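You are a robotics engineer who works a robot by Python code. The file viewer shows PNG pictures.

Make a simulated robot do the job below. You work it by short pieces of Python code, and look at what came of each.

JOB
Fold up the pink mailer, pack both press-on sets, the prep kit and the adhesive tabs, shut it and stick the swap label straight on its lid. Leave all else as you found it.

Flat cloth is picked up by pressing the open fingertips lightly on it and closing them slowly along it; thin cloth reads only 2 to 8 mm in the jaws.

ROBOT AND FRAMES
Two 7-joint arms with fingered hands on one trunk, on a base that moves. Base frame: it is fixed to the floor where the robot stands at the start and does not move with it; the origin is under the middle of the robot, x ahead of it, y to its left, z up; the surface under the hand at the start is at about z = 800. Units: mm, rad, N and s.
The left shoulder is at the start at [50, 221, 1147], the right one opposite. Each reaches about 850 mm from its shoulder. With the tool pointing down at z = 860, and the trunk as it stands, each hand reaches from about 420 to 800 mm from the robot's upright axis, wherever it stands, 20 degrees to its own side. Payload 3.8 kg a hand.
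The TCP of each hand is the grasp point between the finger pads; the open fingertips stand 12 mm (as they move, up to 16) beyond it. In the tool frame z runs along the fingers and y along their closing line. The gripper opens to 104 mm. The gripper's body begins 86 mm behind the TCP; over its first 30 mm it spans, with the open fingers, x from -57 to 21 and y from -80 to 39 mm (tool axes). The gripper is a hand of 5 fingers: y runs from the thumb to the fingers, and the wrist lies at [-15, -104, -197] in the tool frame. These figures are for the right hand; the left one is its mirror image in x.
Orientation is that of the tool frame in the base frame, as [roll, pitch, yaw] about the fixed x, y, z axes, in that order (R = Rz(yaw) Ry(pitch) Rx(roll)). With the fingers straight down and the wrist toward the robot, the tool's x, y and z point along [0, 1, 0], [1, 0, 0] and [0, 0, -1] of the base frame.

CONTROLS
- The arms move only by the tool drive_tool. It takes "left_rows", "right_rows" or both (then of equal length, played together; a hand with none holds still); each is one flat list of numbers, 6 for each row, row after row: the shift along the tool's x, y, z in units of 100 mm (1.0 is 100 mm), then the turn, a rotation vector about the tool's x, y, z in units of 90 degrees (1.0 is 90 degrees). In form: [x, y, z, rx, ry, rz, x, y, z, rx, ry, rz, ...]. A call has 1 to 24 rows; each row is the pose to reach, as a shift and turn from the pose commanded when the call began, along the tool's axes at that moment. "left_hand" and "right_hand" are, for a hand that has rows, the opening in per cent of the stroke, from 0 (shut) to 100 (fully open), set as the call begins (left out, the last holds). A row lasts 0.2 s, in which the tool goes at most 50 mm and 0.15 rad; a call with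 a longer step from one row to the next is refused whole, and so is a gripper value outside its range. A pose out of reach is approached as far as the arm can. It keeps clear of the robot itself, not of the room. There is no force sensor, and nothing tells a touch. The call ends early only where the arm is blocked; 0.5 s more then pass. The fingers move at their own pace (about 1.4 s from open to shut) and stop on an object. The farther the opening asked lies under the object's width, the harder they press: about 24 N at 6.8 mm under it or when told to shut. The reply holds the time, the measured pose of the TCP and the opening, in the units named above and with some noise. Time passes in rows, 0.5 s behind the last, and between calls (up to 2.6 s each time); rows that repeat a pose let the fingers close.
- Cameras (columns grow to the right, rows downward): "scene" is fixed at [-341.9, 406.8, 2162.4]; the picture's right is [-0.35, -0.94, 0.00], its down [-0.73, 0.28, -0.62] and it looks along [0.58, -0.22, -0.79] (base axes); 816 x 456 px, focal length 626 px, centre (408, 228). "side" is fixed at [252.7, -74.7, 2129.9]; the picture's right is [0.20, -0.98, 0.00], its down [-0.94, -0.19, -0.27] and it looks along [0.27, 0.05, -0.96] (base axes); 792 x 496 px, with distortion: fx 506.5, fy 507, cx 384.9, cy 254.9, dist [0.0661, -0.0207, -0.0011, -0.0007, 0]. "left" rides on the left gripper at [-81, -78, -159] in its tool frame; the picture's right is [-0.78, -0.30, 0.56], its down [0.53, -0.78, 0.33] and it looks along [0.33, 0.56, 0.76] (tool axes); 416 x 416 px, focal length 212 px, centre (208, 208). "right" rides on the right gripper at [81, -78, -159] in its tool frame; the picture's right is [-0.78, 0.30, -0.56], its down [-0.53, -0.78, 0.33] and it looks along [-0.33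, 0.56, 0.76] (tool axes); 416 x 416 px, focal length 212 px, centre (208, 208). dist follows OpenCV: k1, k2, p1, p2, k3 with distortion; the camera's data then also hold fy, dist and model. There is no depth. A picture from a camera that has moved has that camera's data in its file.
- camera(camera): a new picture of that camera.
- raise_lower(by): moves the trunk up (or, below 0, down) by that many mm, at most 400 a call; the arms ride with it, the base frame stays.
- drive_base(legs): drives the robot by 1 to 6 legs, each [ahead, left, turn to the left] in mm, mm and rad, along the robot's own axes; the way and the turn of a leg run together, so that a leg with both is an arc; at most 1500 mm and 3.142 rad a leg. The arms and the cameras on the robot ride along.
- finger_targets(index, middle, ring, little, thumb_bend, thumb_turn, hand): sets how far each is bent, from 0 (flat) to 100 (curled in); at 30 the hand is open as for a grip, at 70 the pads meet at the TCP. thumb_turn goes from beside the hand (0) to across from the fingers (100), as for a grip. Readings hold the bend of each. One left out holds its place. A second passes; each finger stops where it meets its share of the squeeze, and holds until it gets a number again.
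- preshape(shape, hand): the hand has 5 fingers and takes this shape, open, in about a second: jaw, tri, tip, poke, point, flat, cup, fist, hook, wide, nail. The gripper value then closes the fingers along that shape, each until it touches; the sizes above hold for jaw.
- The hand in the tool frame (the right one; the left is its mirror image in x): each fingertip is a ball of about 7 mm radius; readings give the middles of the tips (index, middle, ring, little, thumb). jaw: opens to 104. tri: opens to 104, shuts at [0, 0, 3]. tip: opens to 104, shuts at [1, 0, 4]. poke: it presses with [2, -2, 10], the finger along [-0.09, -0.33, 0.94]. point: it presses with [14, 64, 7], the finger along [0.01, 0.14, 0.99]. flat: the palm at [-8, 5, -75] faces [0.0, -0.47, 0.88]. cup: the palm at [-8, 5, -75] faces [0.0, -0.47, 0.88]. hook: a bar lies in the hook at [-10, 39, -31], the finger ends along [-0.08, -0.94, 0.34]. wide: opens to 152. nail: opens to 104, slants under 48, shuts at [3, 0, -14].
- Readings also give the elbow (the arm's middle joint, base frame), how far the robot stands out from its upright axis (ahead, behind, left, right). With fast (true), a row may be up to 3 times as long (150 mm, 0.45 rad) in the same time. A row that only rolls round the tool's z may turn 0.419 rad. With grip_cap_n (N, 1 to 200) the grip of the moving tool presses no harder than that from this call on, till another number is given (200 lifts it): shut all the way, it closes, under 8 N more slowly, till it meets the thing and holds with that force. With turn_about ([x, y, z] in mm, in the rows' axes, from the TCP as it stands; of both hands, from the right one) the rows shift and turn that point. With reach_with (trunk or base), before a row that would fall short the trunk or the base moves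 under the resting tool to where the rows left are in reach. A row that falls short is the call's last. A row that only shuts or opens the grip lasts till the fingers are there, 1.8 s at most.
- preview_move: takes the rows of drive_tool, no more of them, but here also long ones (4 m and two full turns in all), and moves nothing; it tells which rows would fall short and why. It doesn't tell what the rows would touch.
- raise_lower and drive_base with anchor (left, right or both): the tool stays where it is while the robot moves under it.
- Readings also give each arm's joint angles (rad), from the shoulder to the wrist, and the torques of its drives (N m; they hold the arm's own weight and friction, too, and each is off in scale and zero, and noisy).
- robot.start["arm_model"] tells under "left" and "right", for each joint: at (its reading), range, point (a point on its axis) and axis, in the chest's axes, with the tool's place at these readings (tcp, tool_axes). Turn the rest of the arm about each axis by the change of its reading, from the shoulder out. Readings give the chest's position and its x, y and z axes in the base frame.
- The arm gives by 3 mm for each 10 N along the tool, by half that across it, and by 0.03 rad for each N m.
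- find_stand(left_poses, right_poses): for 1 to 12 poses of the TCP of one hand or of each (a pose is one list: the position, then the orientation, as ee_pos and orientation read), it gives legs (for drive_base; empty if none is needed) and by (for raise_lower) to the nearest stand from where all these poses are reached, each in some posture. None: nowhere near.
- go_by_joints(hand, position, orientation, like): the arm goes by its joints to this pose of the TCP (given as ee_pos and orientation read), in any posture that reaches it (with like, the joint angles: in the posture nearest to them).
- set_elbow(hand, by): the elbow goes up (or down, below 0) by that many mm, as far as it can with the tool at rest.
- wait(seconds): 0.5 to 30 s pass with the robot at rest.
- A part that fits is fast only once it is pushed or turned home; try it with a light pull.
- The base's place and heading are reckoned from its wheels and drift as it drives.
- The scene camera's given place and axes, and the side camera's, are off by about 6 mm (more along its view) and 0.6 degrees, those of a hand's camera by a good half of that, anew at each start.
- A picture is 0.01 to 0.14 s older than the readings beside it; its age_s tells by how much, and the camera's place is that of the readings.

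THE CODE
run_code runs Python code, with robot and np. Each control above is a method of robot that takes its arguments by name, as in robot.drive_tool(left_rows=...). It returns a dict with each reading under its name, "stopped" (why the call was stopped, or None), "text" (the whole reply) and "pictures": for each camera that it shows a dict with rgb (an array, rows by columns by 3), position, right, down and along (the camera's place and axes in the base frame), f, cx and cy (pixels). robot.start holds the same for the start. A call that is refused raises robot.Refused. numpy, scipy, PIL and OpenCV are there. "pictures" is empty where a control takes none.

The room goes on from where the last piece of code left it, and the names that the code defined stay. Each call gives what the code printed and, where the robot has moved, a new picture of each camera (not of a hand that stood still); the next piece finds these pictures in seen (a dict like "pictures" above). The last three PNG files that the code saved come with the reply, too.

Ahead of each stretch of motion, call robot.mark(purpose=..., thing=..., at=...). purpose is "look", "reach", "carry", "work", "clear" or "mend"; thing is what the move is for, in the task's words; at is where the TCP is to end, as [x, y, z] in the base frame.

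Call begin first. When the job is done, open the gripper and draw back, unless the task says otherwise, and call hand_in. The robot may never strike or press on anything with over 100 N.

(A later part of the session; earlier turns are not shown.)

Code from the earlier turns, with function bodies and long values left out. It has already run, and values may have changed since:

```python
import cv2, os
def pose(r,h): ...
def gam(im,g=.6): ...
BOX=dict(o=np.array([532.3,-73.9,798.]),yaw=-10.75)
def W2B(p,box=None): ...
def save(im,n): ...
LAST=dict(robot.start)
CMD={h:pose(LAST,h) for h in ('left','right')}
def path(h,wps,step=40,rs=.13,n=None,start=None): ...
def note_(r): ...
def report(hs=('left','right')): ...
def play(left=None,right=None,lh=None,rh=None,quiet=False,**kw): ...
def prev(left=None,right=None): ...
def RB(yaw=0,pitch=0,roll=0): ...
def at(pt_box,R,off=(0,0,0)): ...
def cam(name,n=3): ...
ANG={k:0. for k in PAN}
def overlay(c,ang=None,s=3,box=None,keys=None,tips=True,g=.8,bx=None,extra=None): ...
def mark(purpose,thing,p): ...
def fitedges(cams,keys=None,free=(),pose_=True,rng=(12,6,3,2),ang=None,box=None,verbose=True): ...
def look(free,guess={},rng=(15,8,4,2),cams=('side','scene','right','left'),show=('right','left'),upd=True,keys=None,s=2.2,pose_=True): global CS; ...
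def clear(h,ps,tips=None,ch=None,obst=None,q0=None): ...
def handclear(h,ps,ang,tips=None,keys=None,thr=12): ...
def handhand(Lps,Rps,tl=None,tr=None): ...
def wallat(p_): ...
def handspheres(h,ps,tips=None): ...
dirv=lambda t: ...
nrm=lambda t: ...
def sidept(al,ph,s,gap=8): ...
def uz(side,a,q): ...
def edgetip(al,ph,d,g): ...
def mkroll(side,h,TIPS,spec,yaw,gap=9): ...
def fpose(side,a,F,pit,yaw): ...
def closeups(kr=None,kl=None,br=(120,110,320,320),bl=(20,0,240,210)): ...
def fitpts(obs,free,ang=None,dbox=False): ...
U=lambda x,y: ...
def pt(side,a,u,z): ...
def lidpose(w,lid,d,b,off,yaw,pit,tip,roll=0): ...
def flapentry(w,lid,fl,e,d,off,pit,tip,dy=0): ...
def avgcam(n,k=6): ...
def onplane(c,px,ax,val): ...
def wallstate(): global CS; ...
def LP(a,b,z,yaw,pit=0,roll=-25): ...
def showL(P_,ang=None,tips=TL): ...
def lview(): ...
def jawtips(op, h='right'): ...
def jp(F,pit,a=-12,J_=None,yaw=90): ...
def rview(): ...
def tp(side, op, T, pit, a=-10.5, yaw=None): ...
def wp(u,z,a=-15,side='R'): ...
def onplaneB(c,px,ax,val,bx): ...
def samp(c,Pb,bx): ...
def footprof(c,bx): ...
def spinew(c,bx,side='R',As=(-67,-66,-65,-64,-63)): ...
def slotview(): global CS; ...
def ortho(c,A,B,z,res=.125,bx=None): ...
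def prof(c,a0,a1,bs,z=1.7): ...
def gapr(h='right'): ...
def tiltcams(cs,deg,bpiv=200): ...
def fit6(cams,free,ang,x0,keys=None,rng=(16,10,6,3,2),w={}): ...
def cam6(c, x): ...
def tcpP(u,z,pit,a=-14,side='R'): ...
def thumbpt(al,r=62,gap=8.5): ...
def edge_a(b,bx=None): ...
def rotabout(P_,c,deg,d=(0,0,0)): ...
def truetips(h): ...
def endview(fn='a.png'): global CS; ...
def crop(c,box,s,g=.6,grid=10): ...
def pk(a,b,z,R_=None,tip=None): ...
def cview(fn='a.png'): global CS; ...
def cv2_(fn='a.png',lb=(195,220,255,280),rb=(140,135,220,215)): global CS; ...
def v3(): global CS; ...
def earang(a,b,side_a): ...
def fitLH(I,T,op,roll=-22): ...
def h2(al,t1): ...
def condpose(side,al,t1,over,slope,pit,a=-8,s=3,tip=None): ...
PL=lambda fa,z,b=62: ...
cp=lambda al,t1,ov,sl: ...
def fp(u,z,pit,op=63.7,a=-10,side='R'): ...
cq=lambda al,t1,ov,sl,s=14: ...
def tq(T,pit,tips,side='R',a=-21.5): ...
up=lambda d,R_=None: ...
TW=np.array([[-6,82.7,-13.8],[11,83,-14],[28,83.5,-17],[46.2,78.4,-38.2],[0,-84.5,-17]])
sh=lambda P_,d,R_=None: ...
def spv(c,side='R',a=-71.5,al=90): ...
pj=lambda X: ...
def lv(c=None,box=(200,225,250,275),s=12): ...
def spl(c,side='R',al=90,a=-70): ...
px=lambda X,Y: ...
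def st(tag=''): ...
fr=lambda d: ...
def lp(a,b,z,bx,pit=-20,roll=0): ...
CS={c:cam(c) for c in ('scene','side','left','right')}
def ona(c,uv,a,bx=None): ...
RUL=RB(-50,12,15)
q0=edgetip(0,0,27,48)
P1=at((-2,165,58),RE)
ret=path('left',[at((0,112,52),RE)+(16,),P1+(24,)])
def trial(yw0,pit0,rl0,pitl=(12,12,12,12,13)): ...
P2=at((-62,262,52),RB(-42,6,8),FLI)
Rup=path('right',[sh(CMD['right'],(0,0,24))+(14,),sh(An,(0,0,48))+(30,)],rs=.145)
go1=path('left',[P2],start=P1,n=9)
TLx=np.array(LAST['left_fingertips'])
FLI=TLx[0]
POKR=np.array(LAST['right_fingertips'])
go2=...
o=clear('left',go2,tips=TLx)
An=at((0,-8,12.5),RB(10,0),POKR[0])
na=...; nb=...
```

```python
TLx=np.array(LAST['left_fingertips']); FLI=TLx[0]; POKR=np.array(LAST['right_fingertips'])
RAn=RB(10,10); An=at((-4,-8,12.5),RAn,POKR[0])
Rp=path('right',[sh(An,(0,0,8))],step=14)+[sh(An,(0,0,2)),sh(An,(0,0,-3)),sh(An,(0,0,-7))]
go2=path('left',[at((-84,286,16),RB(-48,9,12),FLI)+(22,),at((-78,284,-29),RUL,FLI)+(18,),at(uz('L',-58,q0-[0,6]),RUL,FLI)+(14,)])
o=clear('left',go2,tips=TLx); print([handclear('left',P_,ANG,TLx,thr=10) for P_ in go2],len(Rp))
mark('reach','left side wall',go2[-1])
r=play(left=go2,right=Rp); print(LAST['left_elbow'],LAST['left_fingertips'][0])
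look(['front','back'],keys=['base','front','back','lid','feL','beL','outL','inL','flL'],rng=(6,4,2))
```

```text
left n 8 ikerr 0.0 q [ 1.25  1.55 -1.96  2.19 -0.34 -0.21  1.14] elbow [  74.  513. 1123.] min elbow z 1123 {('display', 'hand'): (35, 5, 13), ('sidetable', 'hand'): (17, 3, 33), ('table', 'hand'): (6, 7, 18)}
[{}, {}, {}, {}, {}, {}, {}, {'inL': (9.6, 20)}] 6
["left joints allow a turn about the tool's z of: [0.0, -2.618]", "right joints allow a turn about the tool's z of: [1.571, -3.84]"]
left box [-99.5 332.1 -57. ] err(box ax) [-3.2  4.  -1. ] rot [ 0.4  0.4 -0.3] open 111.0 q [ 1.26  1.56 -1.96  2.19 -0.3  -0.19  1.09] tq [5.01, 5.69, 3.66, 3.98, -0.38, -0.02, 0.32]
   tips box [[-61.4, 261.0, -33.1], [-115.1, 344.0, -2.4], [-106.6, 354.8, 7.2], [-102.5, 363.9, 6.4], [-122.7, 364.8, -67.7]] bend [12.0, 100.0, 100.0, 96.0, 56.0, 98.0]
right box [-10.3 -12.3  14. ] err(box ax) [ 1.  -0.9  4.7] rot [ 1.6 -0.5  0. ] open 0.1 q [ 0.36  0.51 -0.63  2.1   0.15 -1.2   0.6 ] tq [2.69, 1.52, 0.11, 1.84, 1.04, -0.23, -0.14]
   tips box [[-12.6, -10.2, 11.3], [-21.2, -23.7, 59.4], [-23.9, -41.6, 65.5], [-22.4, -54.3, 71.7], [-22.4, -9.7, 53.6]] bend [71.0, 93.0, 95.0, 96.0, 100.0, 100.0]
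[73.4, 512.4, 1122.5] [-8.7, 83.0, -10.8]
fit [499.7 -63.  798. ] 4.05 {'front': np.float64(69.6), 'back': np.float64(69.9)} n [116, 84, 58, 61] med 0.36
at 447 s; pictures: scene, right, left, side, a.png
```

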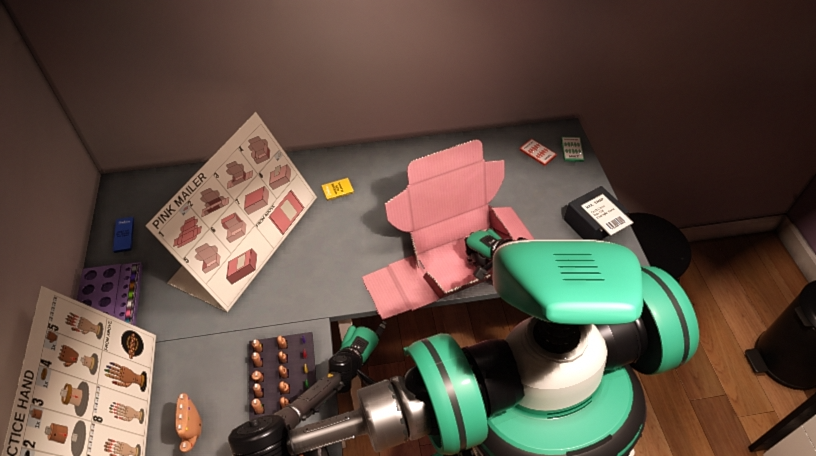

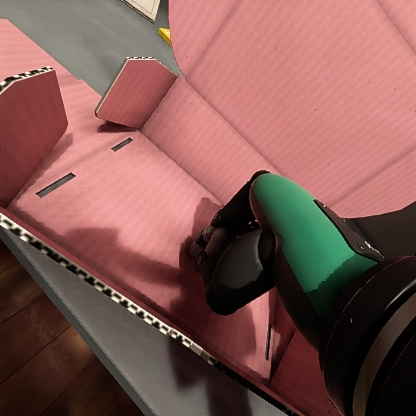

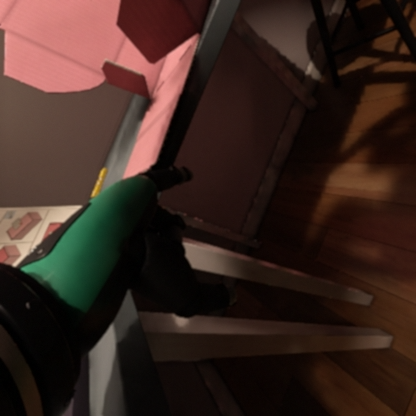

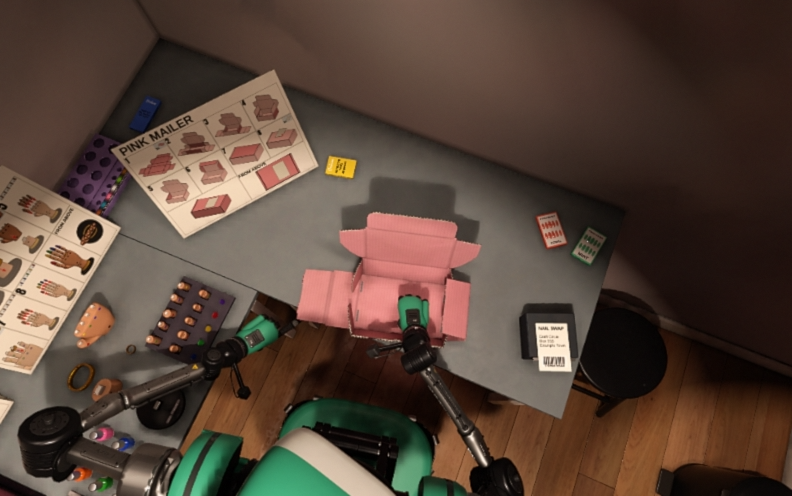

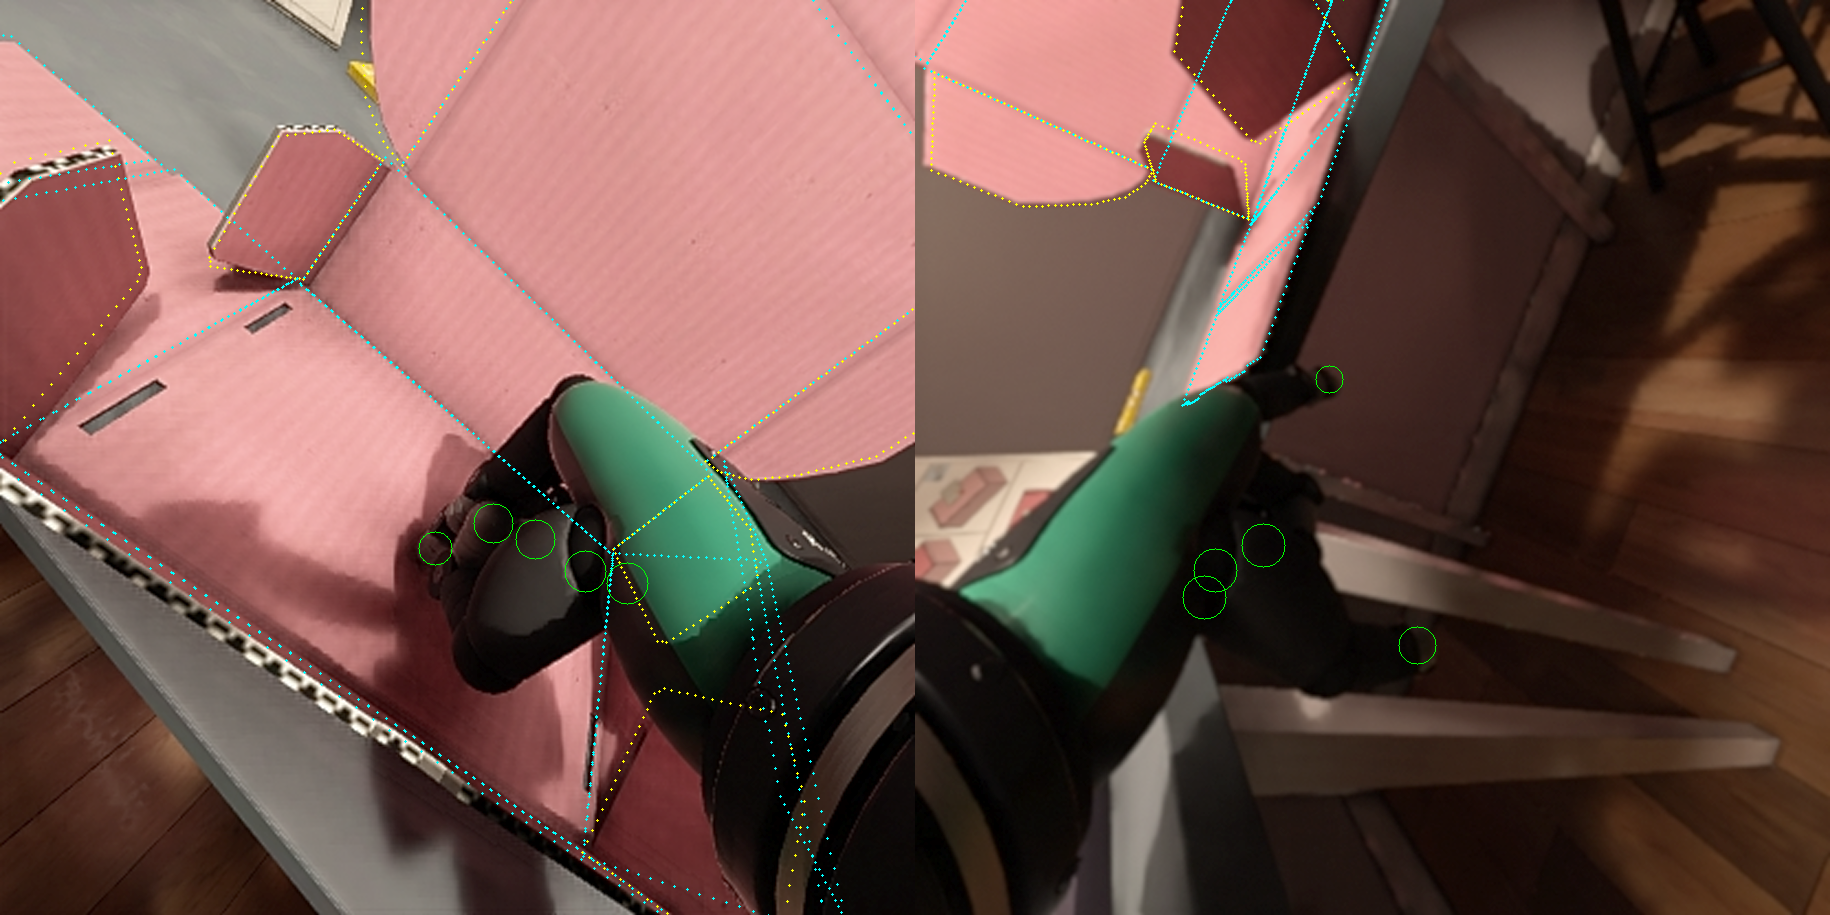

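```python
TLx=np.array(LAST['left_fingertips']); FLI=TLx[0]
lift=[]
for al,ph,a_,yw,pit,rl in [(0,0,-57,50,12,-15),(8,0,-55,52,12,-15),(18,1,-49,58,12,-12),(30,8,-46,68,12,-8),(42,18,-45,78,12,-4),(50,28,-45,86,13,0)]:
    q=edgetip(al,ph,29,46)+[1,3] if al+ph<46 else sidept(al,ph,49)
    q=q+([5,0] if al<20 else [2,0])
    lift.append(at(uz('L',a_,q),RB(-yw,pit,-rl),FLI))
Ll=path('left',lift,step=15,rs=.075); o2=clear('left',Ll,tips=TLx); print([round(x[0][4],1).item() for x in o2])
mark('work','left side wall',Ll[-1])
r=play(left=Ll); print(LAST['left_elbow'],LAST['left_fingertips'][0])
look(['front','back','feL','beL','outL','inL'],guess={'outL':52,'spL':12,'inL':12},keys=['base','front','back','lid','feL','beL','outL','inL','flL'],rng=(14,8,4,2))
```

```text
left n 12 ikerr 0.0 q [ 1.44  1.31 -1.55  1.88  2.26 -0.89 -1.24] elbow [ 151.  495. 1120.] min elbow z 1120 {('sidetable', 'hand'): (44, 0, 11), ('table', 'hand'): (0, 1, 18)}
[-0.2, 0.0, 0.5, 1.2, 1.6, 1.9, 2.0, 2.1, 2.1, 2.2, 2.2, 2.3]
["left joints allow a turn about the tool's z of: [2.443, -0.698]"]
left box [-45.5 265.2  81. ] err(box ax) [-3.7  1.5  0.3] rot [ 0.3 -0.1 -0.1] open 117.6 q [ 1.43  1.31 -1.55  1.88  2.25 -0.89 -1.23] tq [9.67, 2.26, 6.12, 2.22, 0.66, 0.11, 0.31]
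   tips box [[-50.5, 181.6, 116.3], [-37.5, 286.1, 134.6], [-22.3, 290.3, 140.3], [-12.0, 292.2, 143.9], [-48.4, 304.8, 69.0]] bend [7.0, 100.0, 100.0, 100.0, 56.0, 98.0]
[148.3, 496.5, 1119.5] [-10.6, 88.8, -16.1]
fit [503.3 -62.9 798. ] 3.46 {'front': np.float64(70.1), 'back': np.float64(70.7), 'feL': np.float64(77.8), 'beL': np.float64(79.0), 'outL': np.float64(60.5), 'inL': np.float64(1.5)} n [108, 57, 48, 53] med 0.38
at 451 s; pictures: scene, left, side, a.png
```

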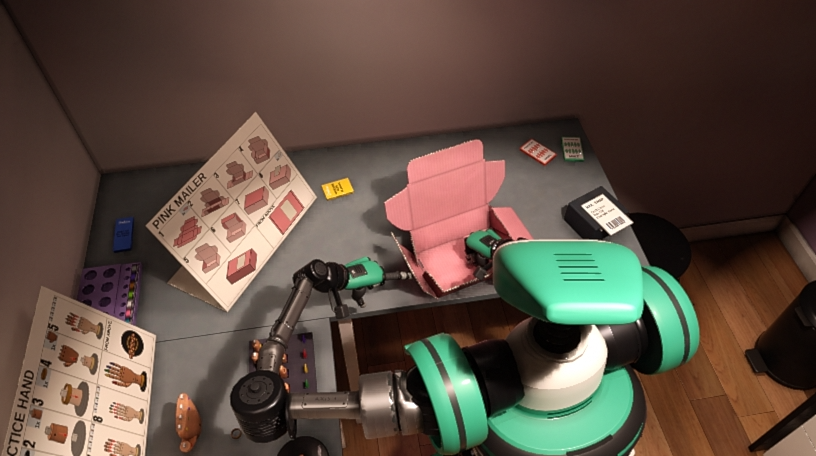

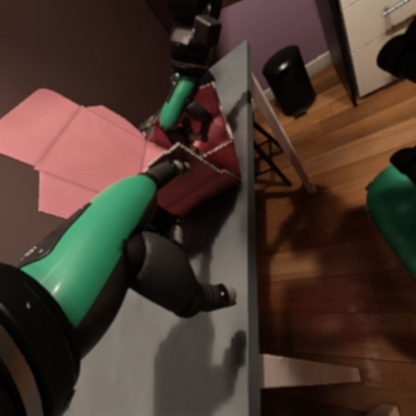

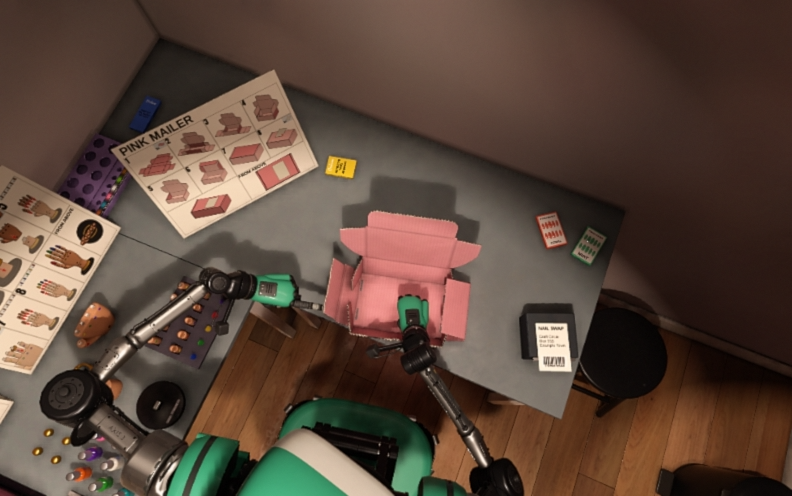

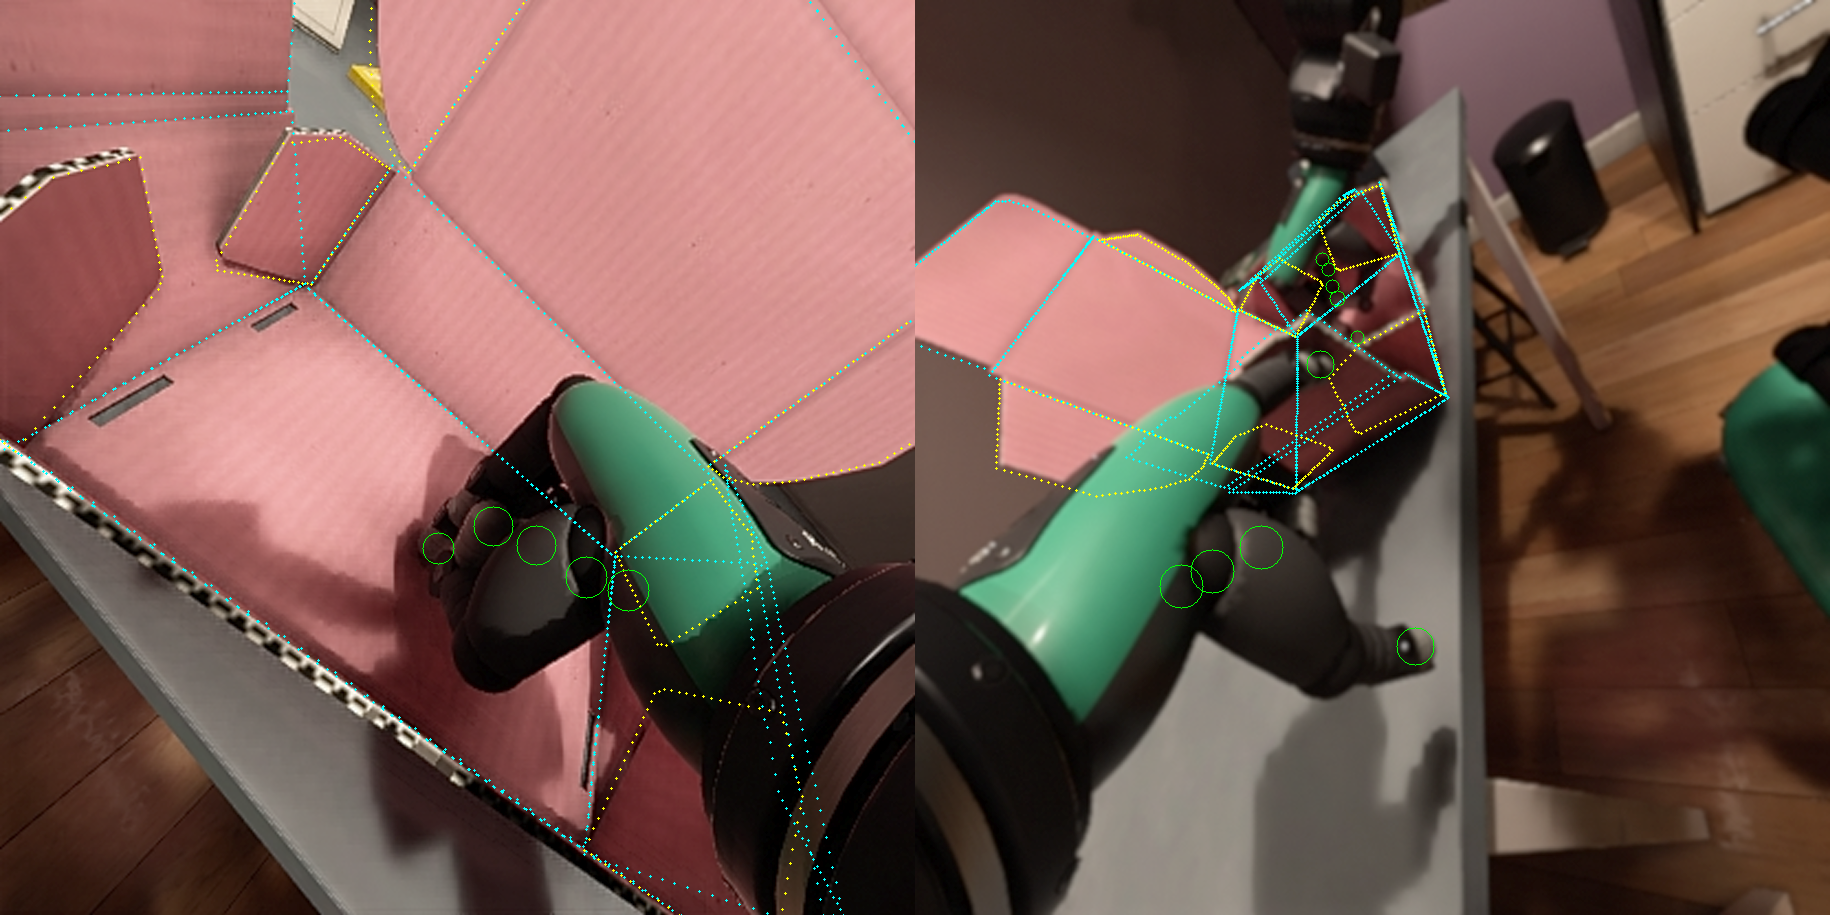

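```python
ANG.update(spL=7,inL=7)
TWL=jawtips(63.7,'left'); print(TWL, TW)
spec=[(61,15,50,35,-14),(72,24,49,38,-10),(84,34,48,38,-8),(88,46,48,37,-8),(89,65,48,36,-8),(89,95,48,35,-8)]
rollL=[]
for al,ph,s_,pit,a_ in spec:
    q=sidept(al,ph,s_,10); P_=fp(q[0],q[1],pit,63.7,a_,'L'); rollL.append(P_)
    tb=W2B(P_[0]+TWL@P_[1].T); tb[:,1]=118.5-tb[:,1]
    print(al,ph,'F',tb[1].round(0),'T',tb[4].round(0),handclear('left',P_,{**ANG,'outL':al,'spL':ph/2,'inL':ph/2},TWL,thr=20),'hh',handhand([P_],[pose(LAST,'right')],TWL,None))
o=clear('left',path('left',rollL,step=15),tips=TWL)
C,r_=handspheres('right',pose(LAST,'right')); Cb=W2B(C); m=Cb[:,2]<130; print((Cb[m,1]+r_[m]).max())
```

```text
[[ -6.          39.35         7.83076923]
 [ 11.          39.35         8.33076923]
 [ 28.          40.35         4.33076923]
 [ 43.          39.35       -11.66923077]
 [ -0.         -40.35         6.83076923]] [[ -6.   82.7 -13.8]
 [ 11.   83.  -14. ]
 [ 28.   83.5 -17. ]
 [ 46.2  78.4 -38.2]
 [  0.  -84.5 -17. ]]
61 15 F [-14. -58. 114.] T [ -25. -124.   70.] {'inL': (-0.6, 23)} hh 150
72 24 F [-10. -26. 124.] T [-21. -89.  76.] {'inL': (-2.0, 23)} hh 127
84 34 F [ -8.  10. 125.] T [-19. -54.  77.] {'inL': (-2.9, 23)} hh 93
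88 46 F [ -8.  29. 119.] T [-19. -36.  72.] {'feL': (16.5, 38), 'inL': (-3.2, 23)} hh 74
89 65 F [ -8.  44. 107.] T [-19. -22.  61.] {'feL': (2.0, 38), 'outL': (11.6, 38), 'spL': (15.2, 38), 'inL': (-3.1, 23)} hh 56
89 95 F [-8. 55. 82.] T [-19. -11.  38.] {'feL': (-8.7, 38), 'outL': (1.6, 38), 'spL': (17.0, 39), 'inL': (-2.2, 23)} hh 43
left n 13 ikerr 0.0 q [ 1.25  0.9  -1.5   1.62  2.66 -0.72 -1.62] elbow [ 233.  431. 1061.] min elbow z 1061 {('table', 'hand'): (30, 12, 38)}
14.079923055289669
at 451 s; pictures: none, as the robot has not moved
```

```python
def rl_(al,ph,s_,pit,a_,gap=12,op=63.7):
    q=sidept(al,ph,s_,gap); return fp(q[0],q[1],pit,op,a_,'L')
W1=rl_(57,14,50,35,-14)
Lp=path('left',[W1],n=4)+path('left',[rl_(72,24,49,38,-9),rl_(82,33,48,38,-6)],step=16,start=W1)
mark('work','left side wall',Lp[-1])
r=play(left=Lp,lh=42)
look(['front','back','feL','beL','outL','inL'],guess={'outL':83,'spL':16,'inL':16,'feL':84,'beL':84},keys=['base','front','back','lid','feL','beL','outL','inL','flL'],rng=(10,6,4,2))
```

```text
["left joints allow a turn about the tool's z of: [2.094, -0.698]"]
left box [-17.1 155.1 106.5] err(box ax) [-0.1  3.3 -1.7] rot [ 0.4  0.1 -0.3] open 63.6 q [ 1.04  1.01 -1.14  1.67  2.54 -0.91 -1.51] tq [11.42, 3.87, 6.31, 3.53, 0.81, -0.07, 0.26]
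   tips box [[-23.8, 122.5, 126.4], [-5.8, 121.8, 126.7], [9.9, 123.1, 131.3], [25.8, 129.2, 140.8], [-17.2, 185.0, 80.2]] bend [46.0, 46.0, 45.0, 46.0, 45.0, 99.0]
fit [503.2 -63.4 798. ] 3.13 {'front': np.float64(70.3), 'back': np.float64(73.0), 'feL': np.float64(89.7), 'beL': np.float64(90.3), 'outL': np.float64(86.8), 'inL': np.float64(-3.4)} n [91, 53, 49, 48] med 0.41
at 453 s; pictures: scene, left, side, a.png
```

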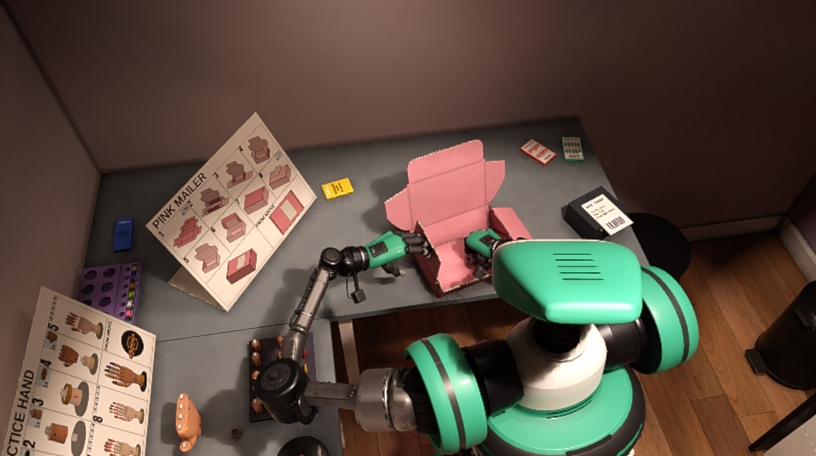

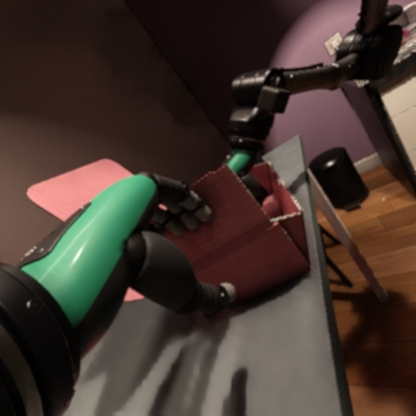

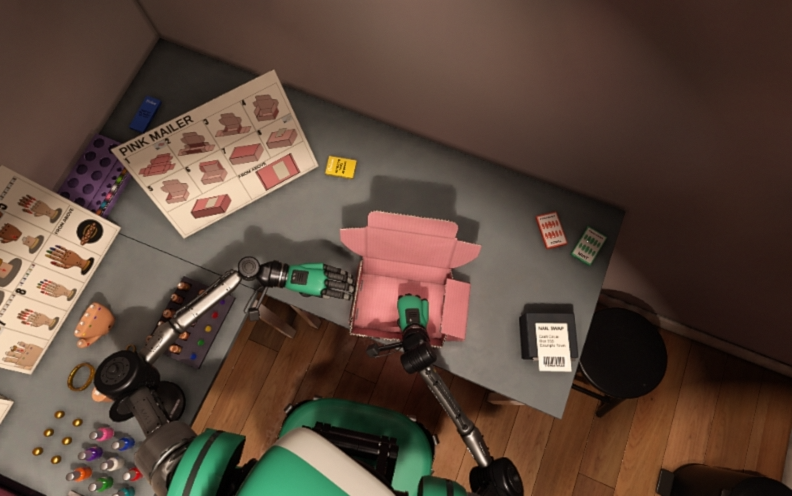

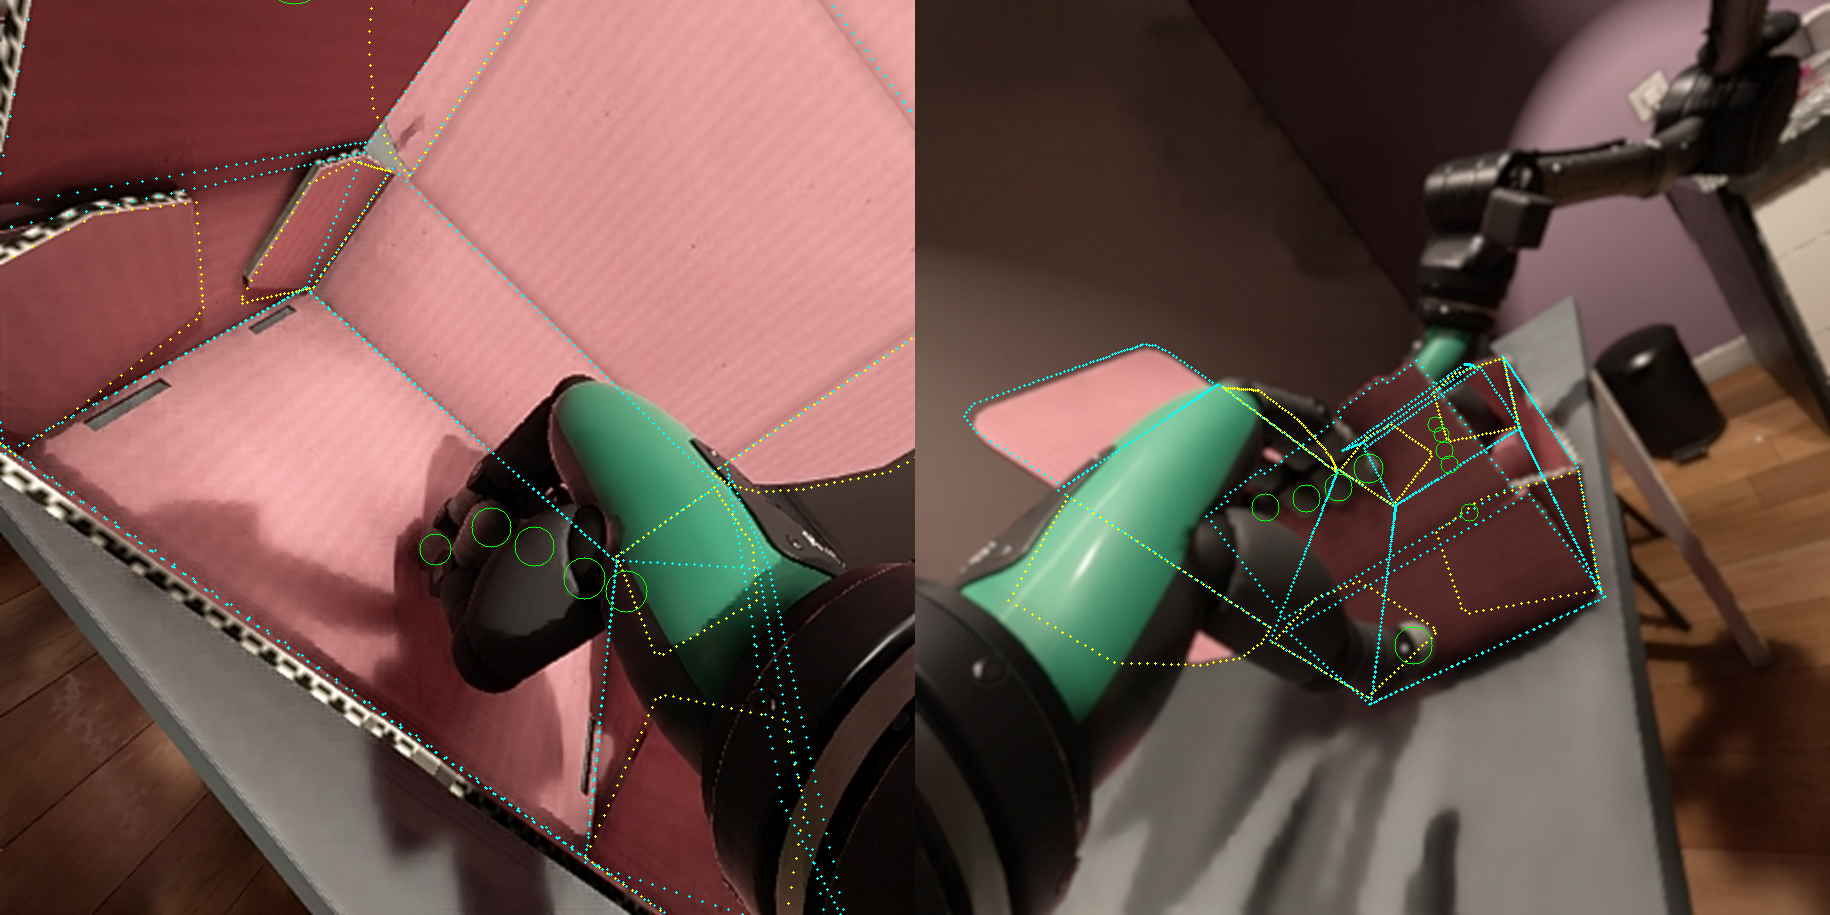

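```python
ANG.update(spL=7,inL=7)
off=np.array([0,-2.5,1.5])
Lp=path('left',[sh(rl_(87,30,46,38,-6),off),sh(rl_(87,46,46,37,-6),off),sh(rl_(87,65,46,36,-6),off)],step=11)
r=play(left=Lp)
look(['front','back','feL','beL','outL','inL'],guess={'outL':89,'spL':30,'inL':30,'feL':92,'beL':92},keys=['base','front','back','lid','feL','beL','outL','inL','flL'],rng=(10,6,4,2))
```

```text
["left joints allow a turn about the tool's z of: [2.269, -0.698]"]
left box [-18.4 116.1  97.2] err(box ax) [-1.4  0.5  2.9] rot [-0.   0.1 -0.6] open 63.4 q [ 1.06  0.92 -1.18  1.66  2.45 -0.84 -1.44] tq [11.61, 3.42, 5.25, 4.37, 0.44, 0.04, 0.22]
   tips box [[-25.2, 81.4, 118.3], [-7.3, 82.3, 116.5], [8.4, 83.5, 121.1], [24.3, 89.1, 130.8], [-18.4, 146.8, 71.7]] bend [45.0, 46.0, 45.0, 46.0, 45.0, 99.0]
fit [497.4 -65.7 798. ] 2.93 {'front': np.float64(72.6), 'back': np.float64(72.7), 'feL': np.float64(96.3), 'beL': np.float64(95.3), 'outL': np.float64(96.0), 'inL': np.float64(7.8)} n [65, 34, 55, 52] med 0.42
at 455 s; pictures: scene, left, side, a.png
```

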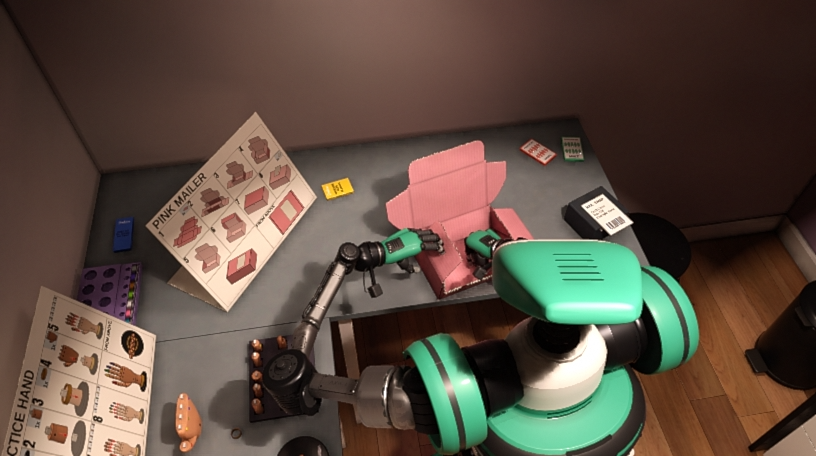

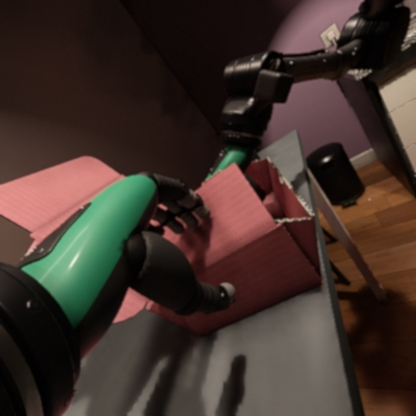

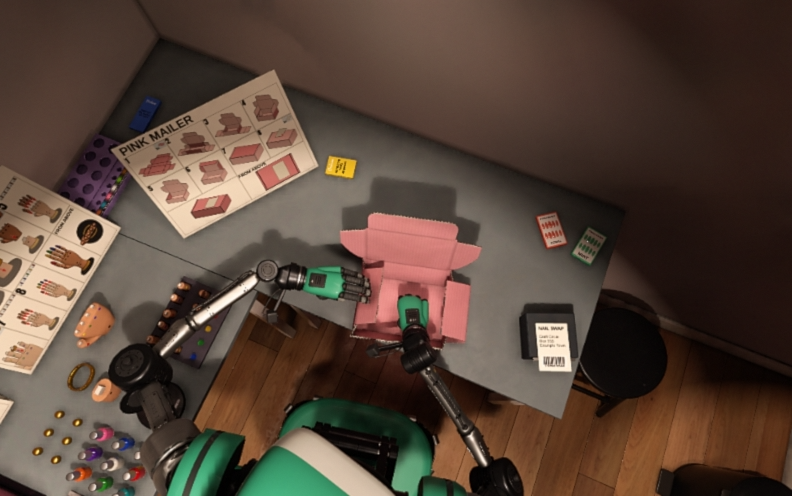

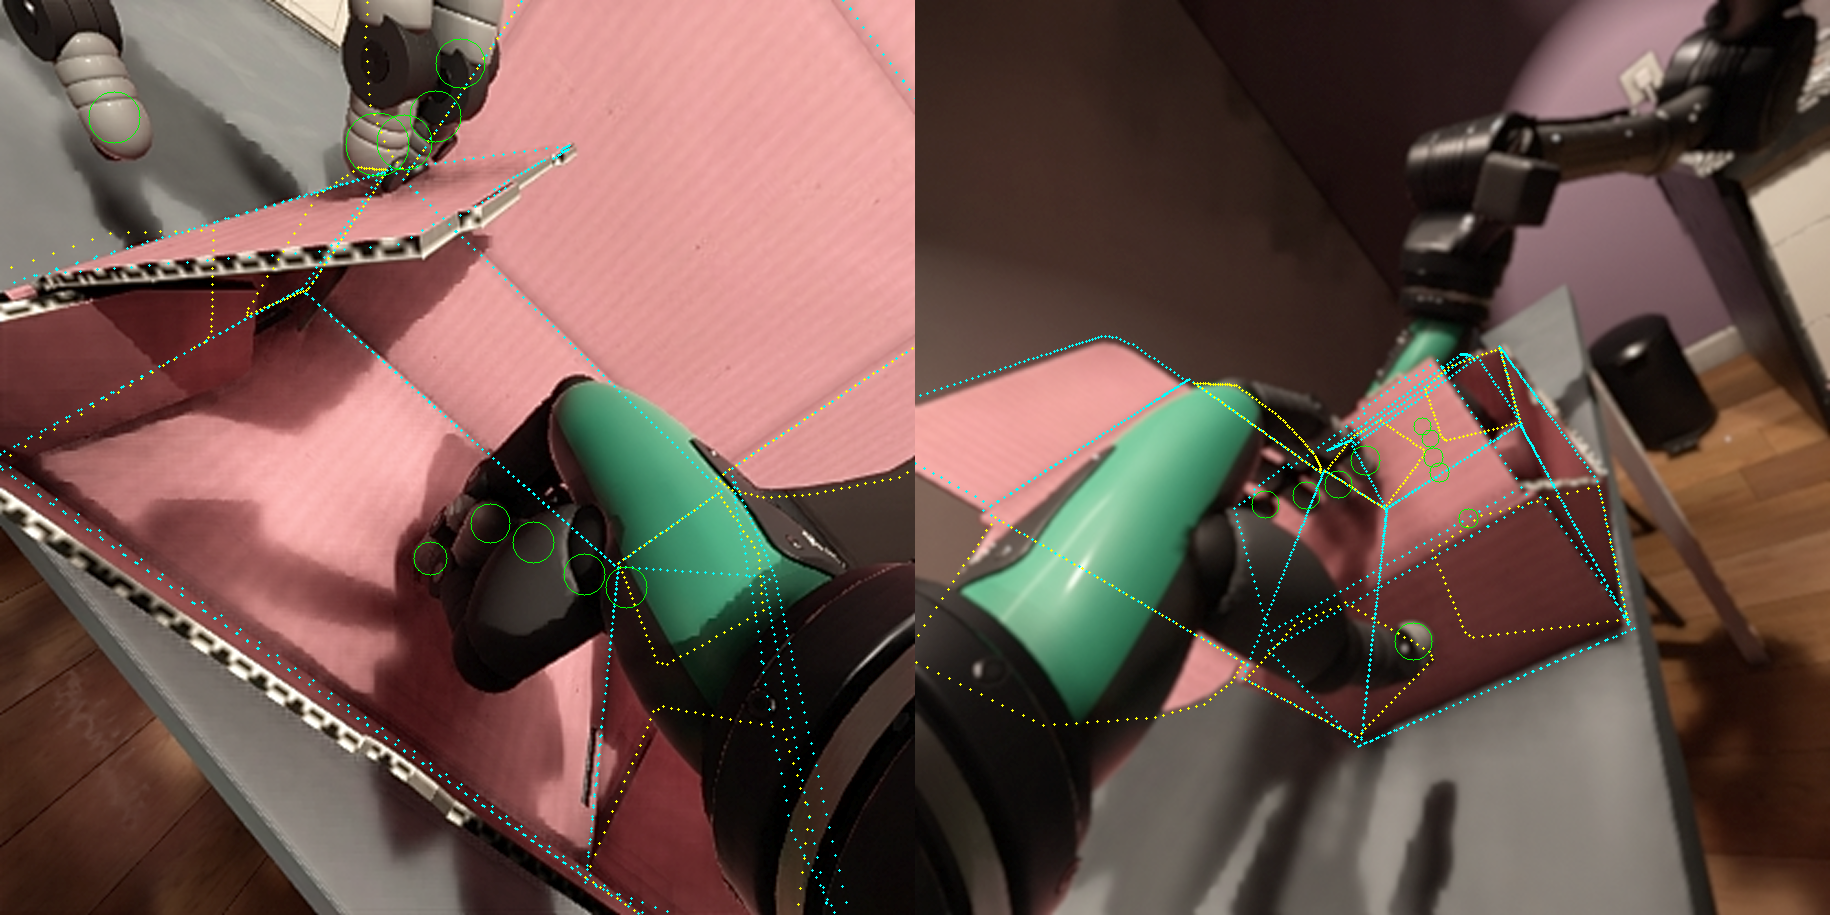

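```python
BOX.update(o=np.array([501.5,-64.5,798.]),yaw=3.1)
Lp=path('left',[sh(rl_(88,80,47,35,-6),(0,0,-1)),sh(rl_(88,96,48,34,-6),(0,0,-1))],step=10)
r=play(left=Lp)
ANG.update(outL=88,spL=46,inL=46,feL=92,beL=92,front=71,back=72)
CS={c:cam(c) for c in ('side','scene','right','left')}
nb,na=fitedges(list(CS.values()),free=['front','back','outL','inL'],keys=['base','front','back','lid','outL','inL','flL'],rng=(8,5,3,2))
save(np.hstack([overlay(CS[c],na,s=2.2,bx=nb) for c in ('right','left')]),'a.png')
save(np.hstack([gam(cv2.resize(CS[c]['rgb'],None,fx=2.2,fy=2.2,interpolation=cv2.INTER_CUBIC),.6) for c in ('right','left')]),'b.png')
```

```text
["left joints allow a turn about the tool's z of: [2.269, -0.698]"]
left box [-17.  104.3  76.3] err(box ax) [0.  2.1 8. ] rot [-1.  -0.5 -0.1] open 65.2 q [ 1.04  0.88 -1.2   1.64  2.4  -0.8  -1.44] tq [5.97, 2.16, 0.53, 3.18, -1.02, -0.35, 0.21]
   tips box [[-23.6, 70.0, 95.6], [-6.4, 70.2, 95.9], [9.9, 71.4, 99.8], [25.8, 77.0, 109.8], [-17.0, 135.4, 51.3]] bend [45.0, 45.0, 45.0, 46.0, 45.0, 99.0]
fit [495.5 -63.2 798. ] 3.2 {'front': np.float64(72.9), 'back': np.float64(71.5), 'outL': np.float64(84.9), 'inL': np.float64(39.5)} n [53, 35, 20, 42] med 0.32
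at 456 s; pictures: scene, left, side, a.png, b.png
```

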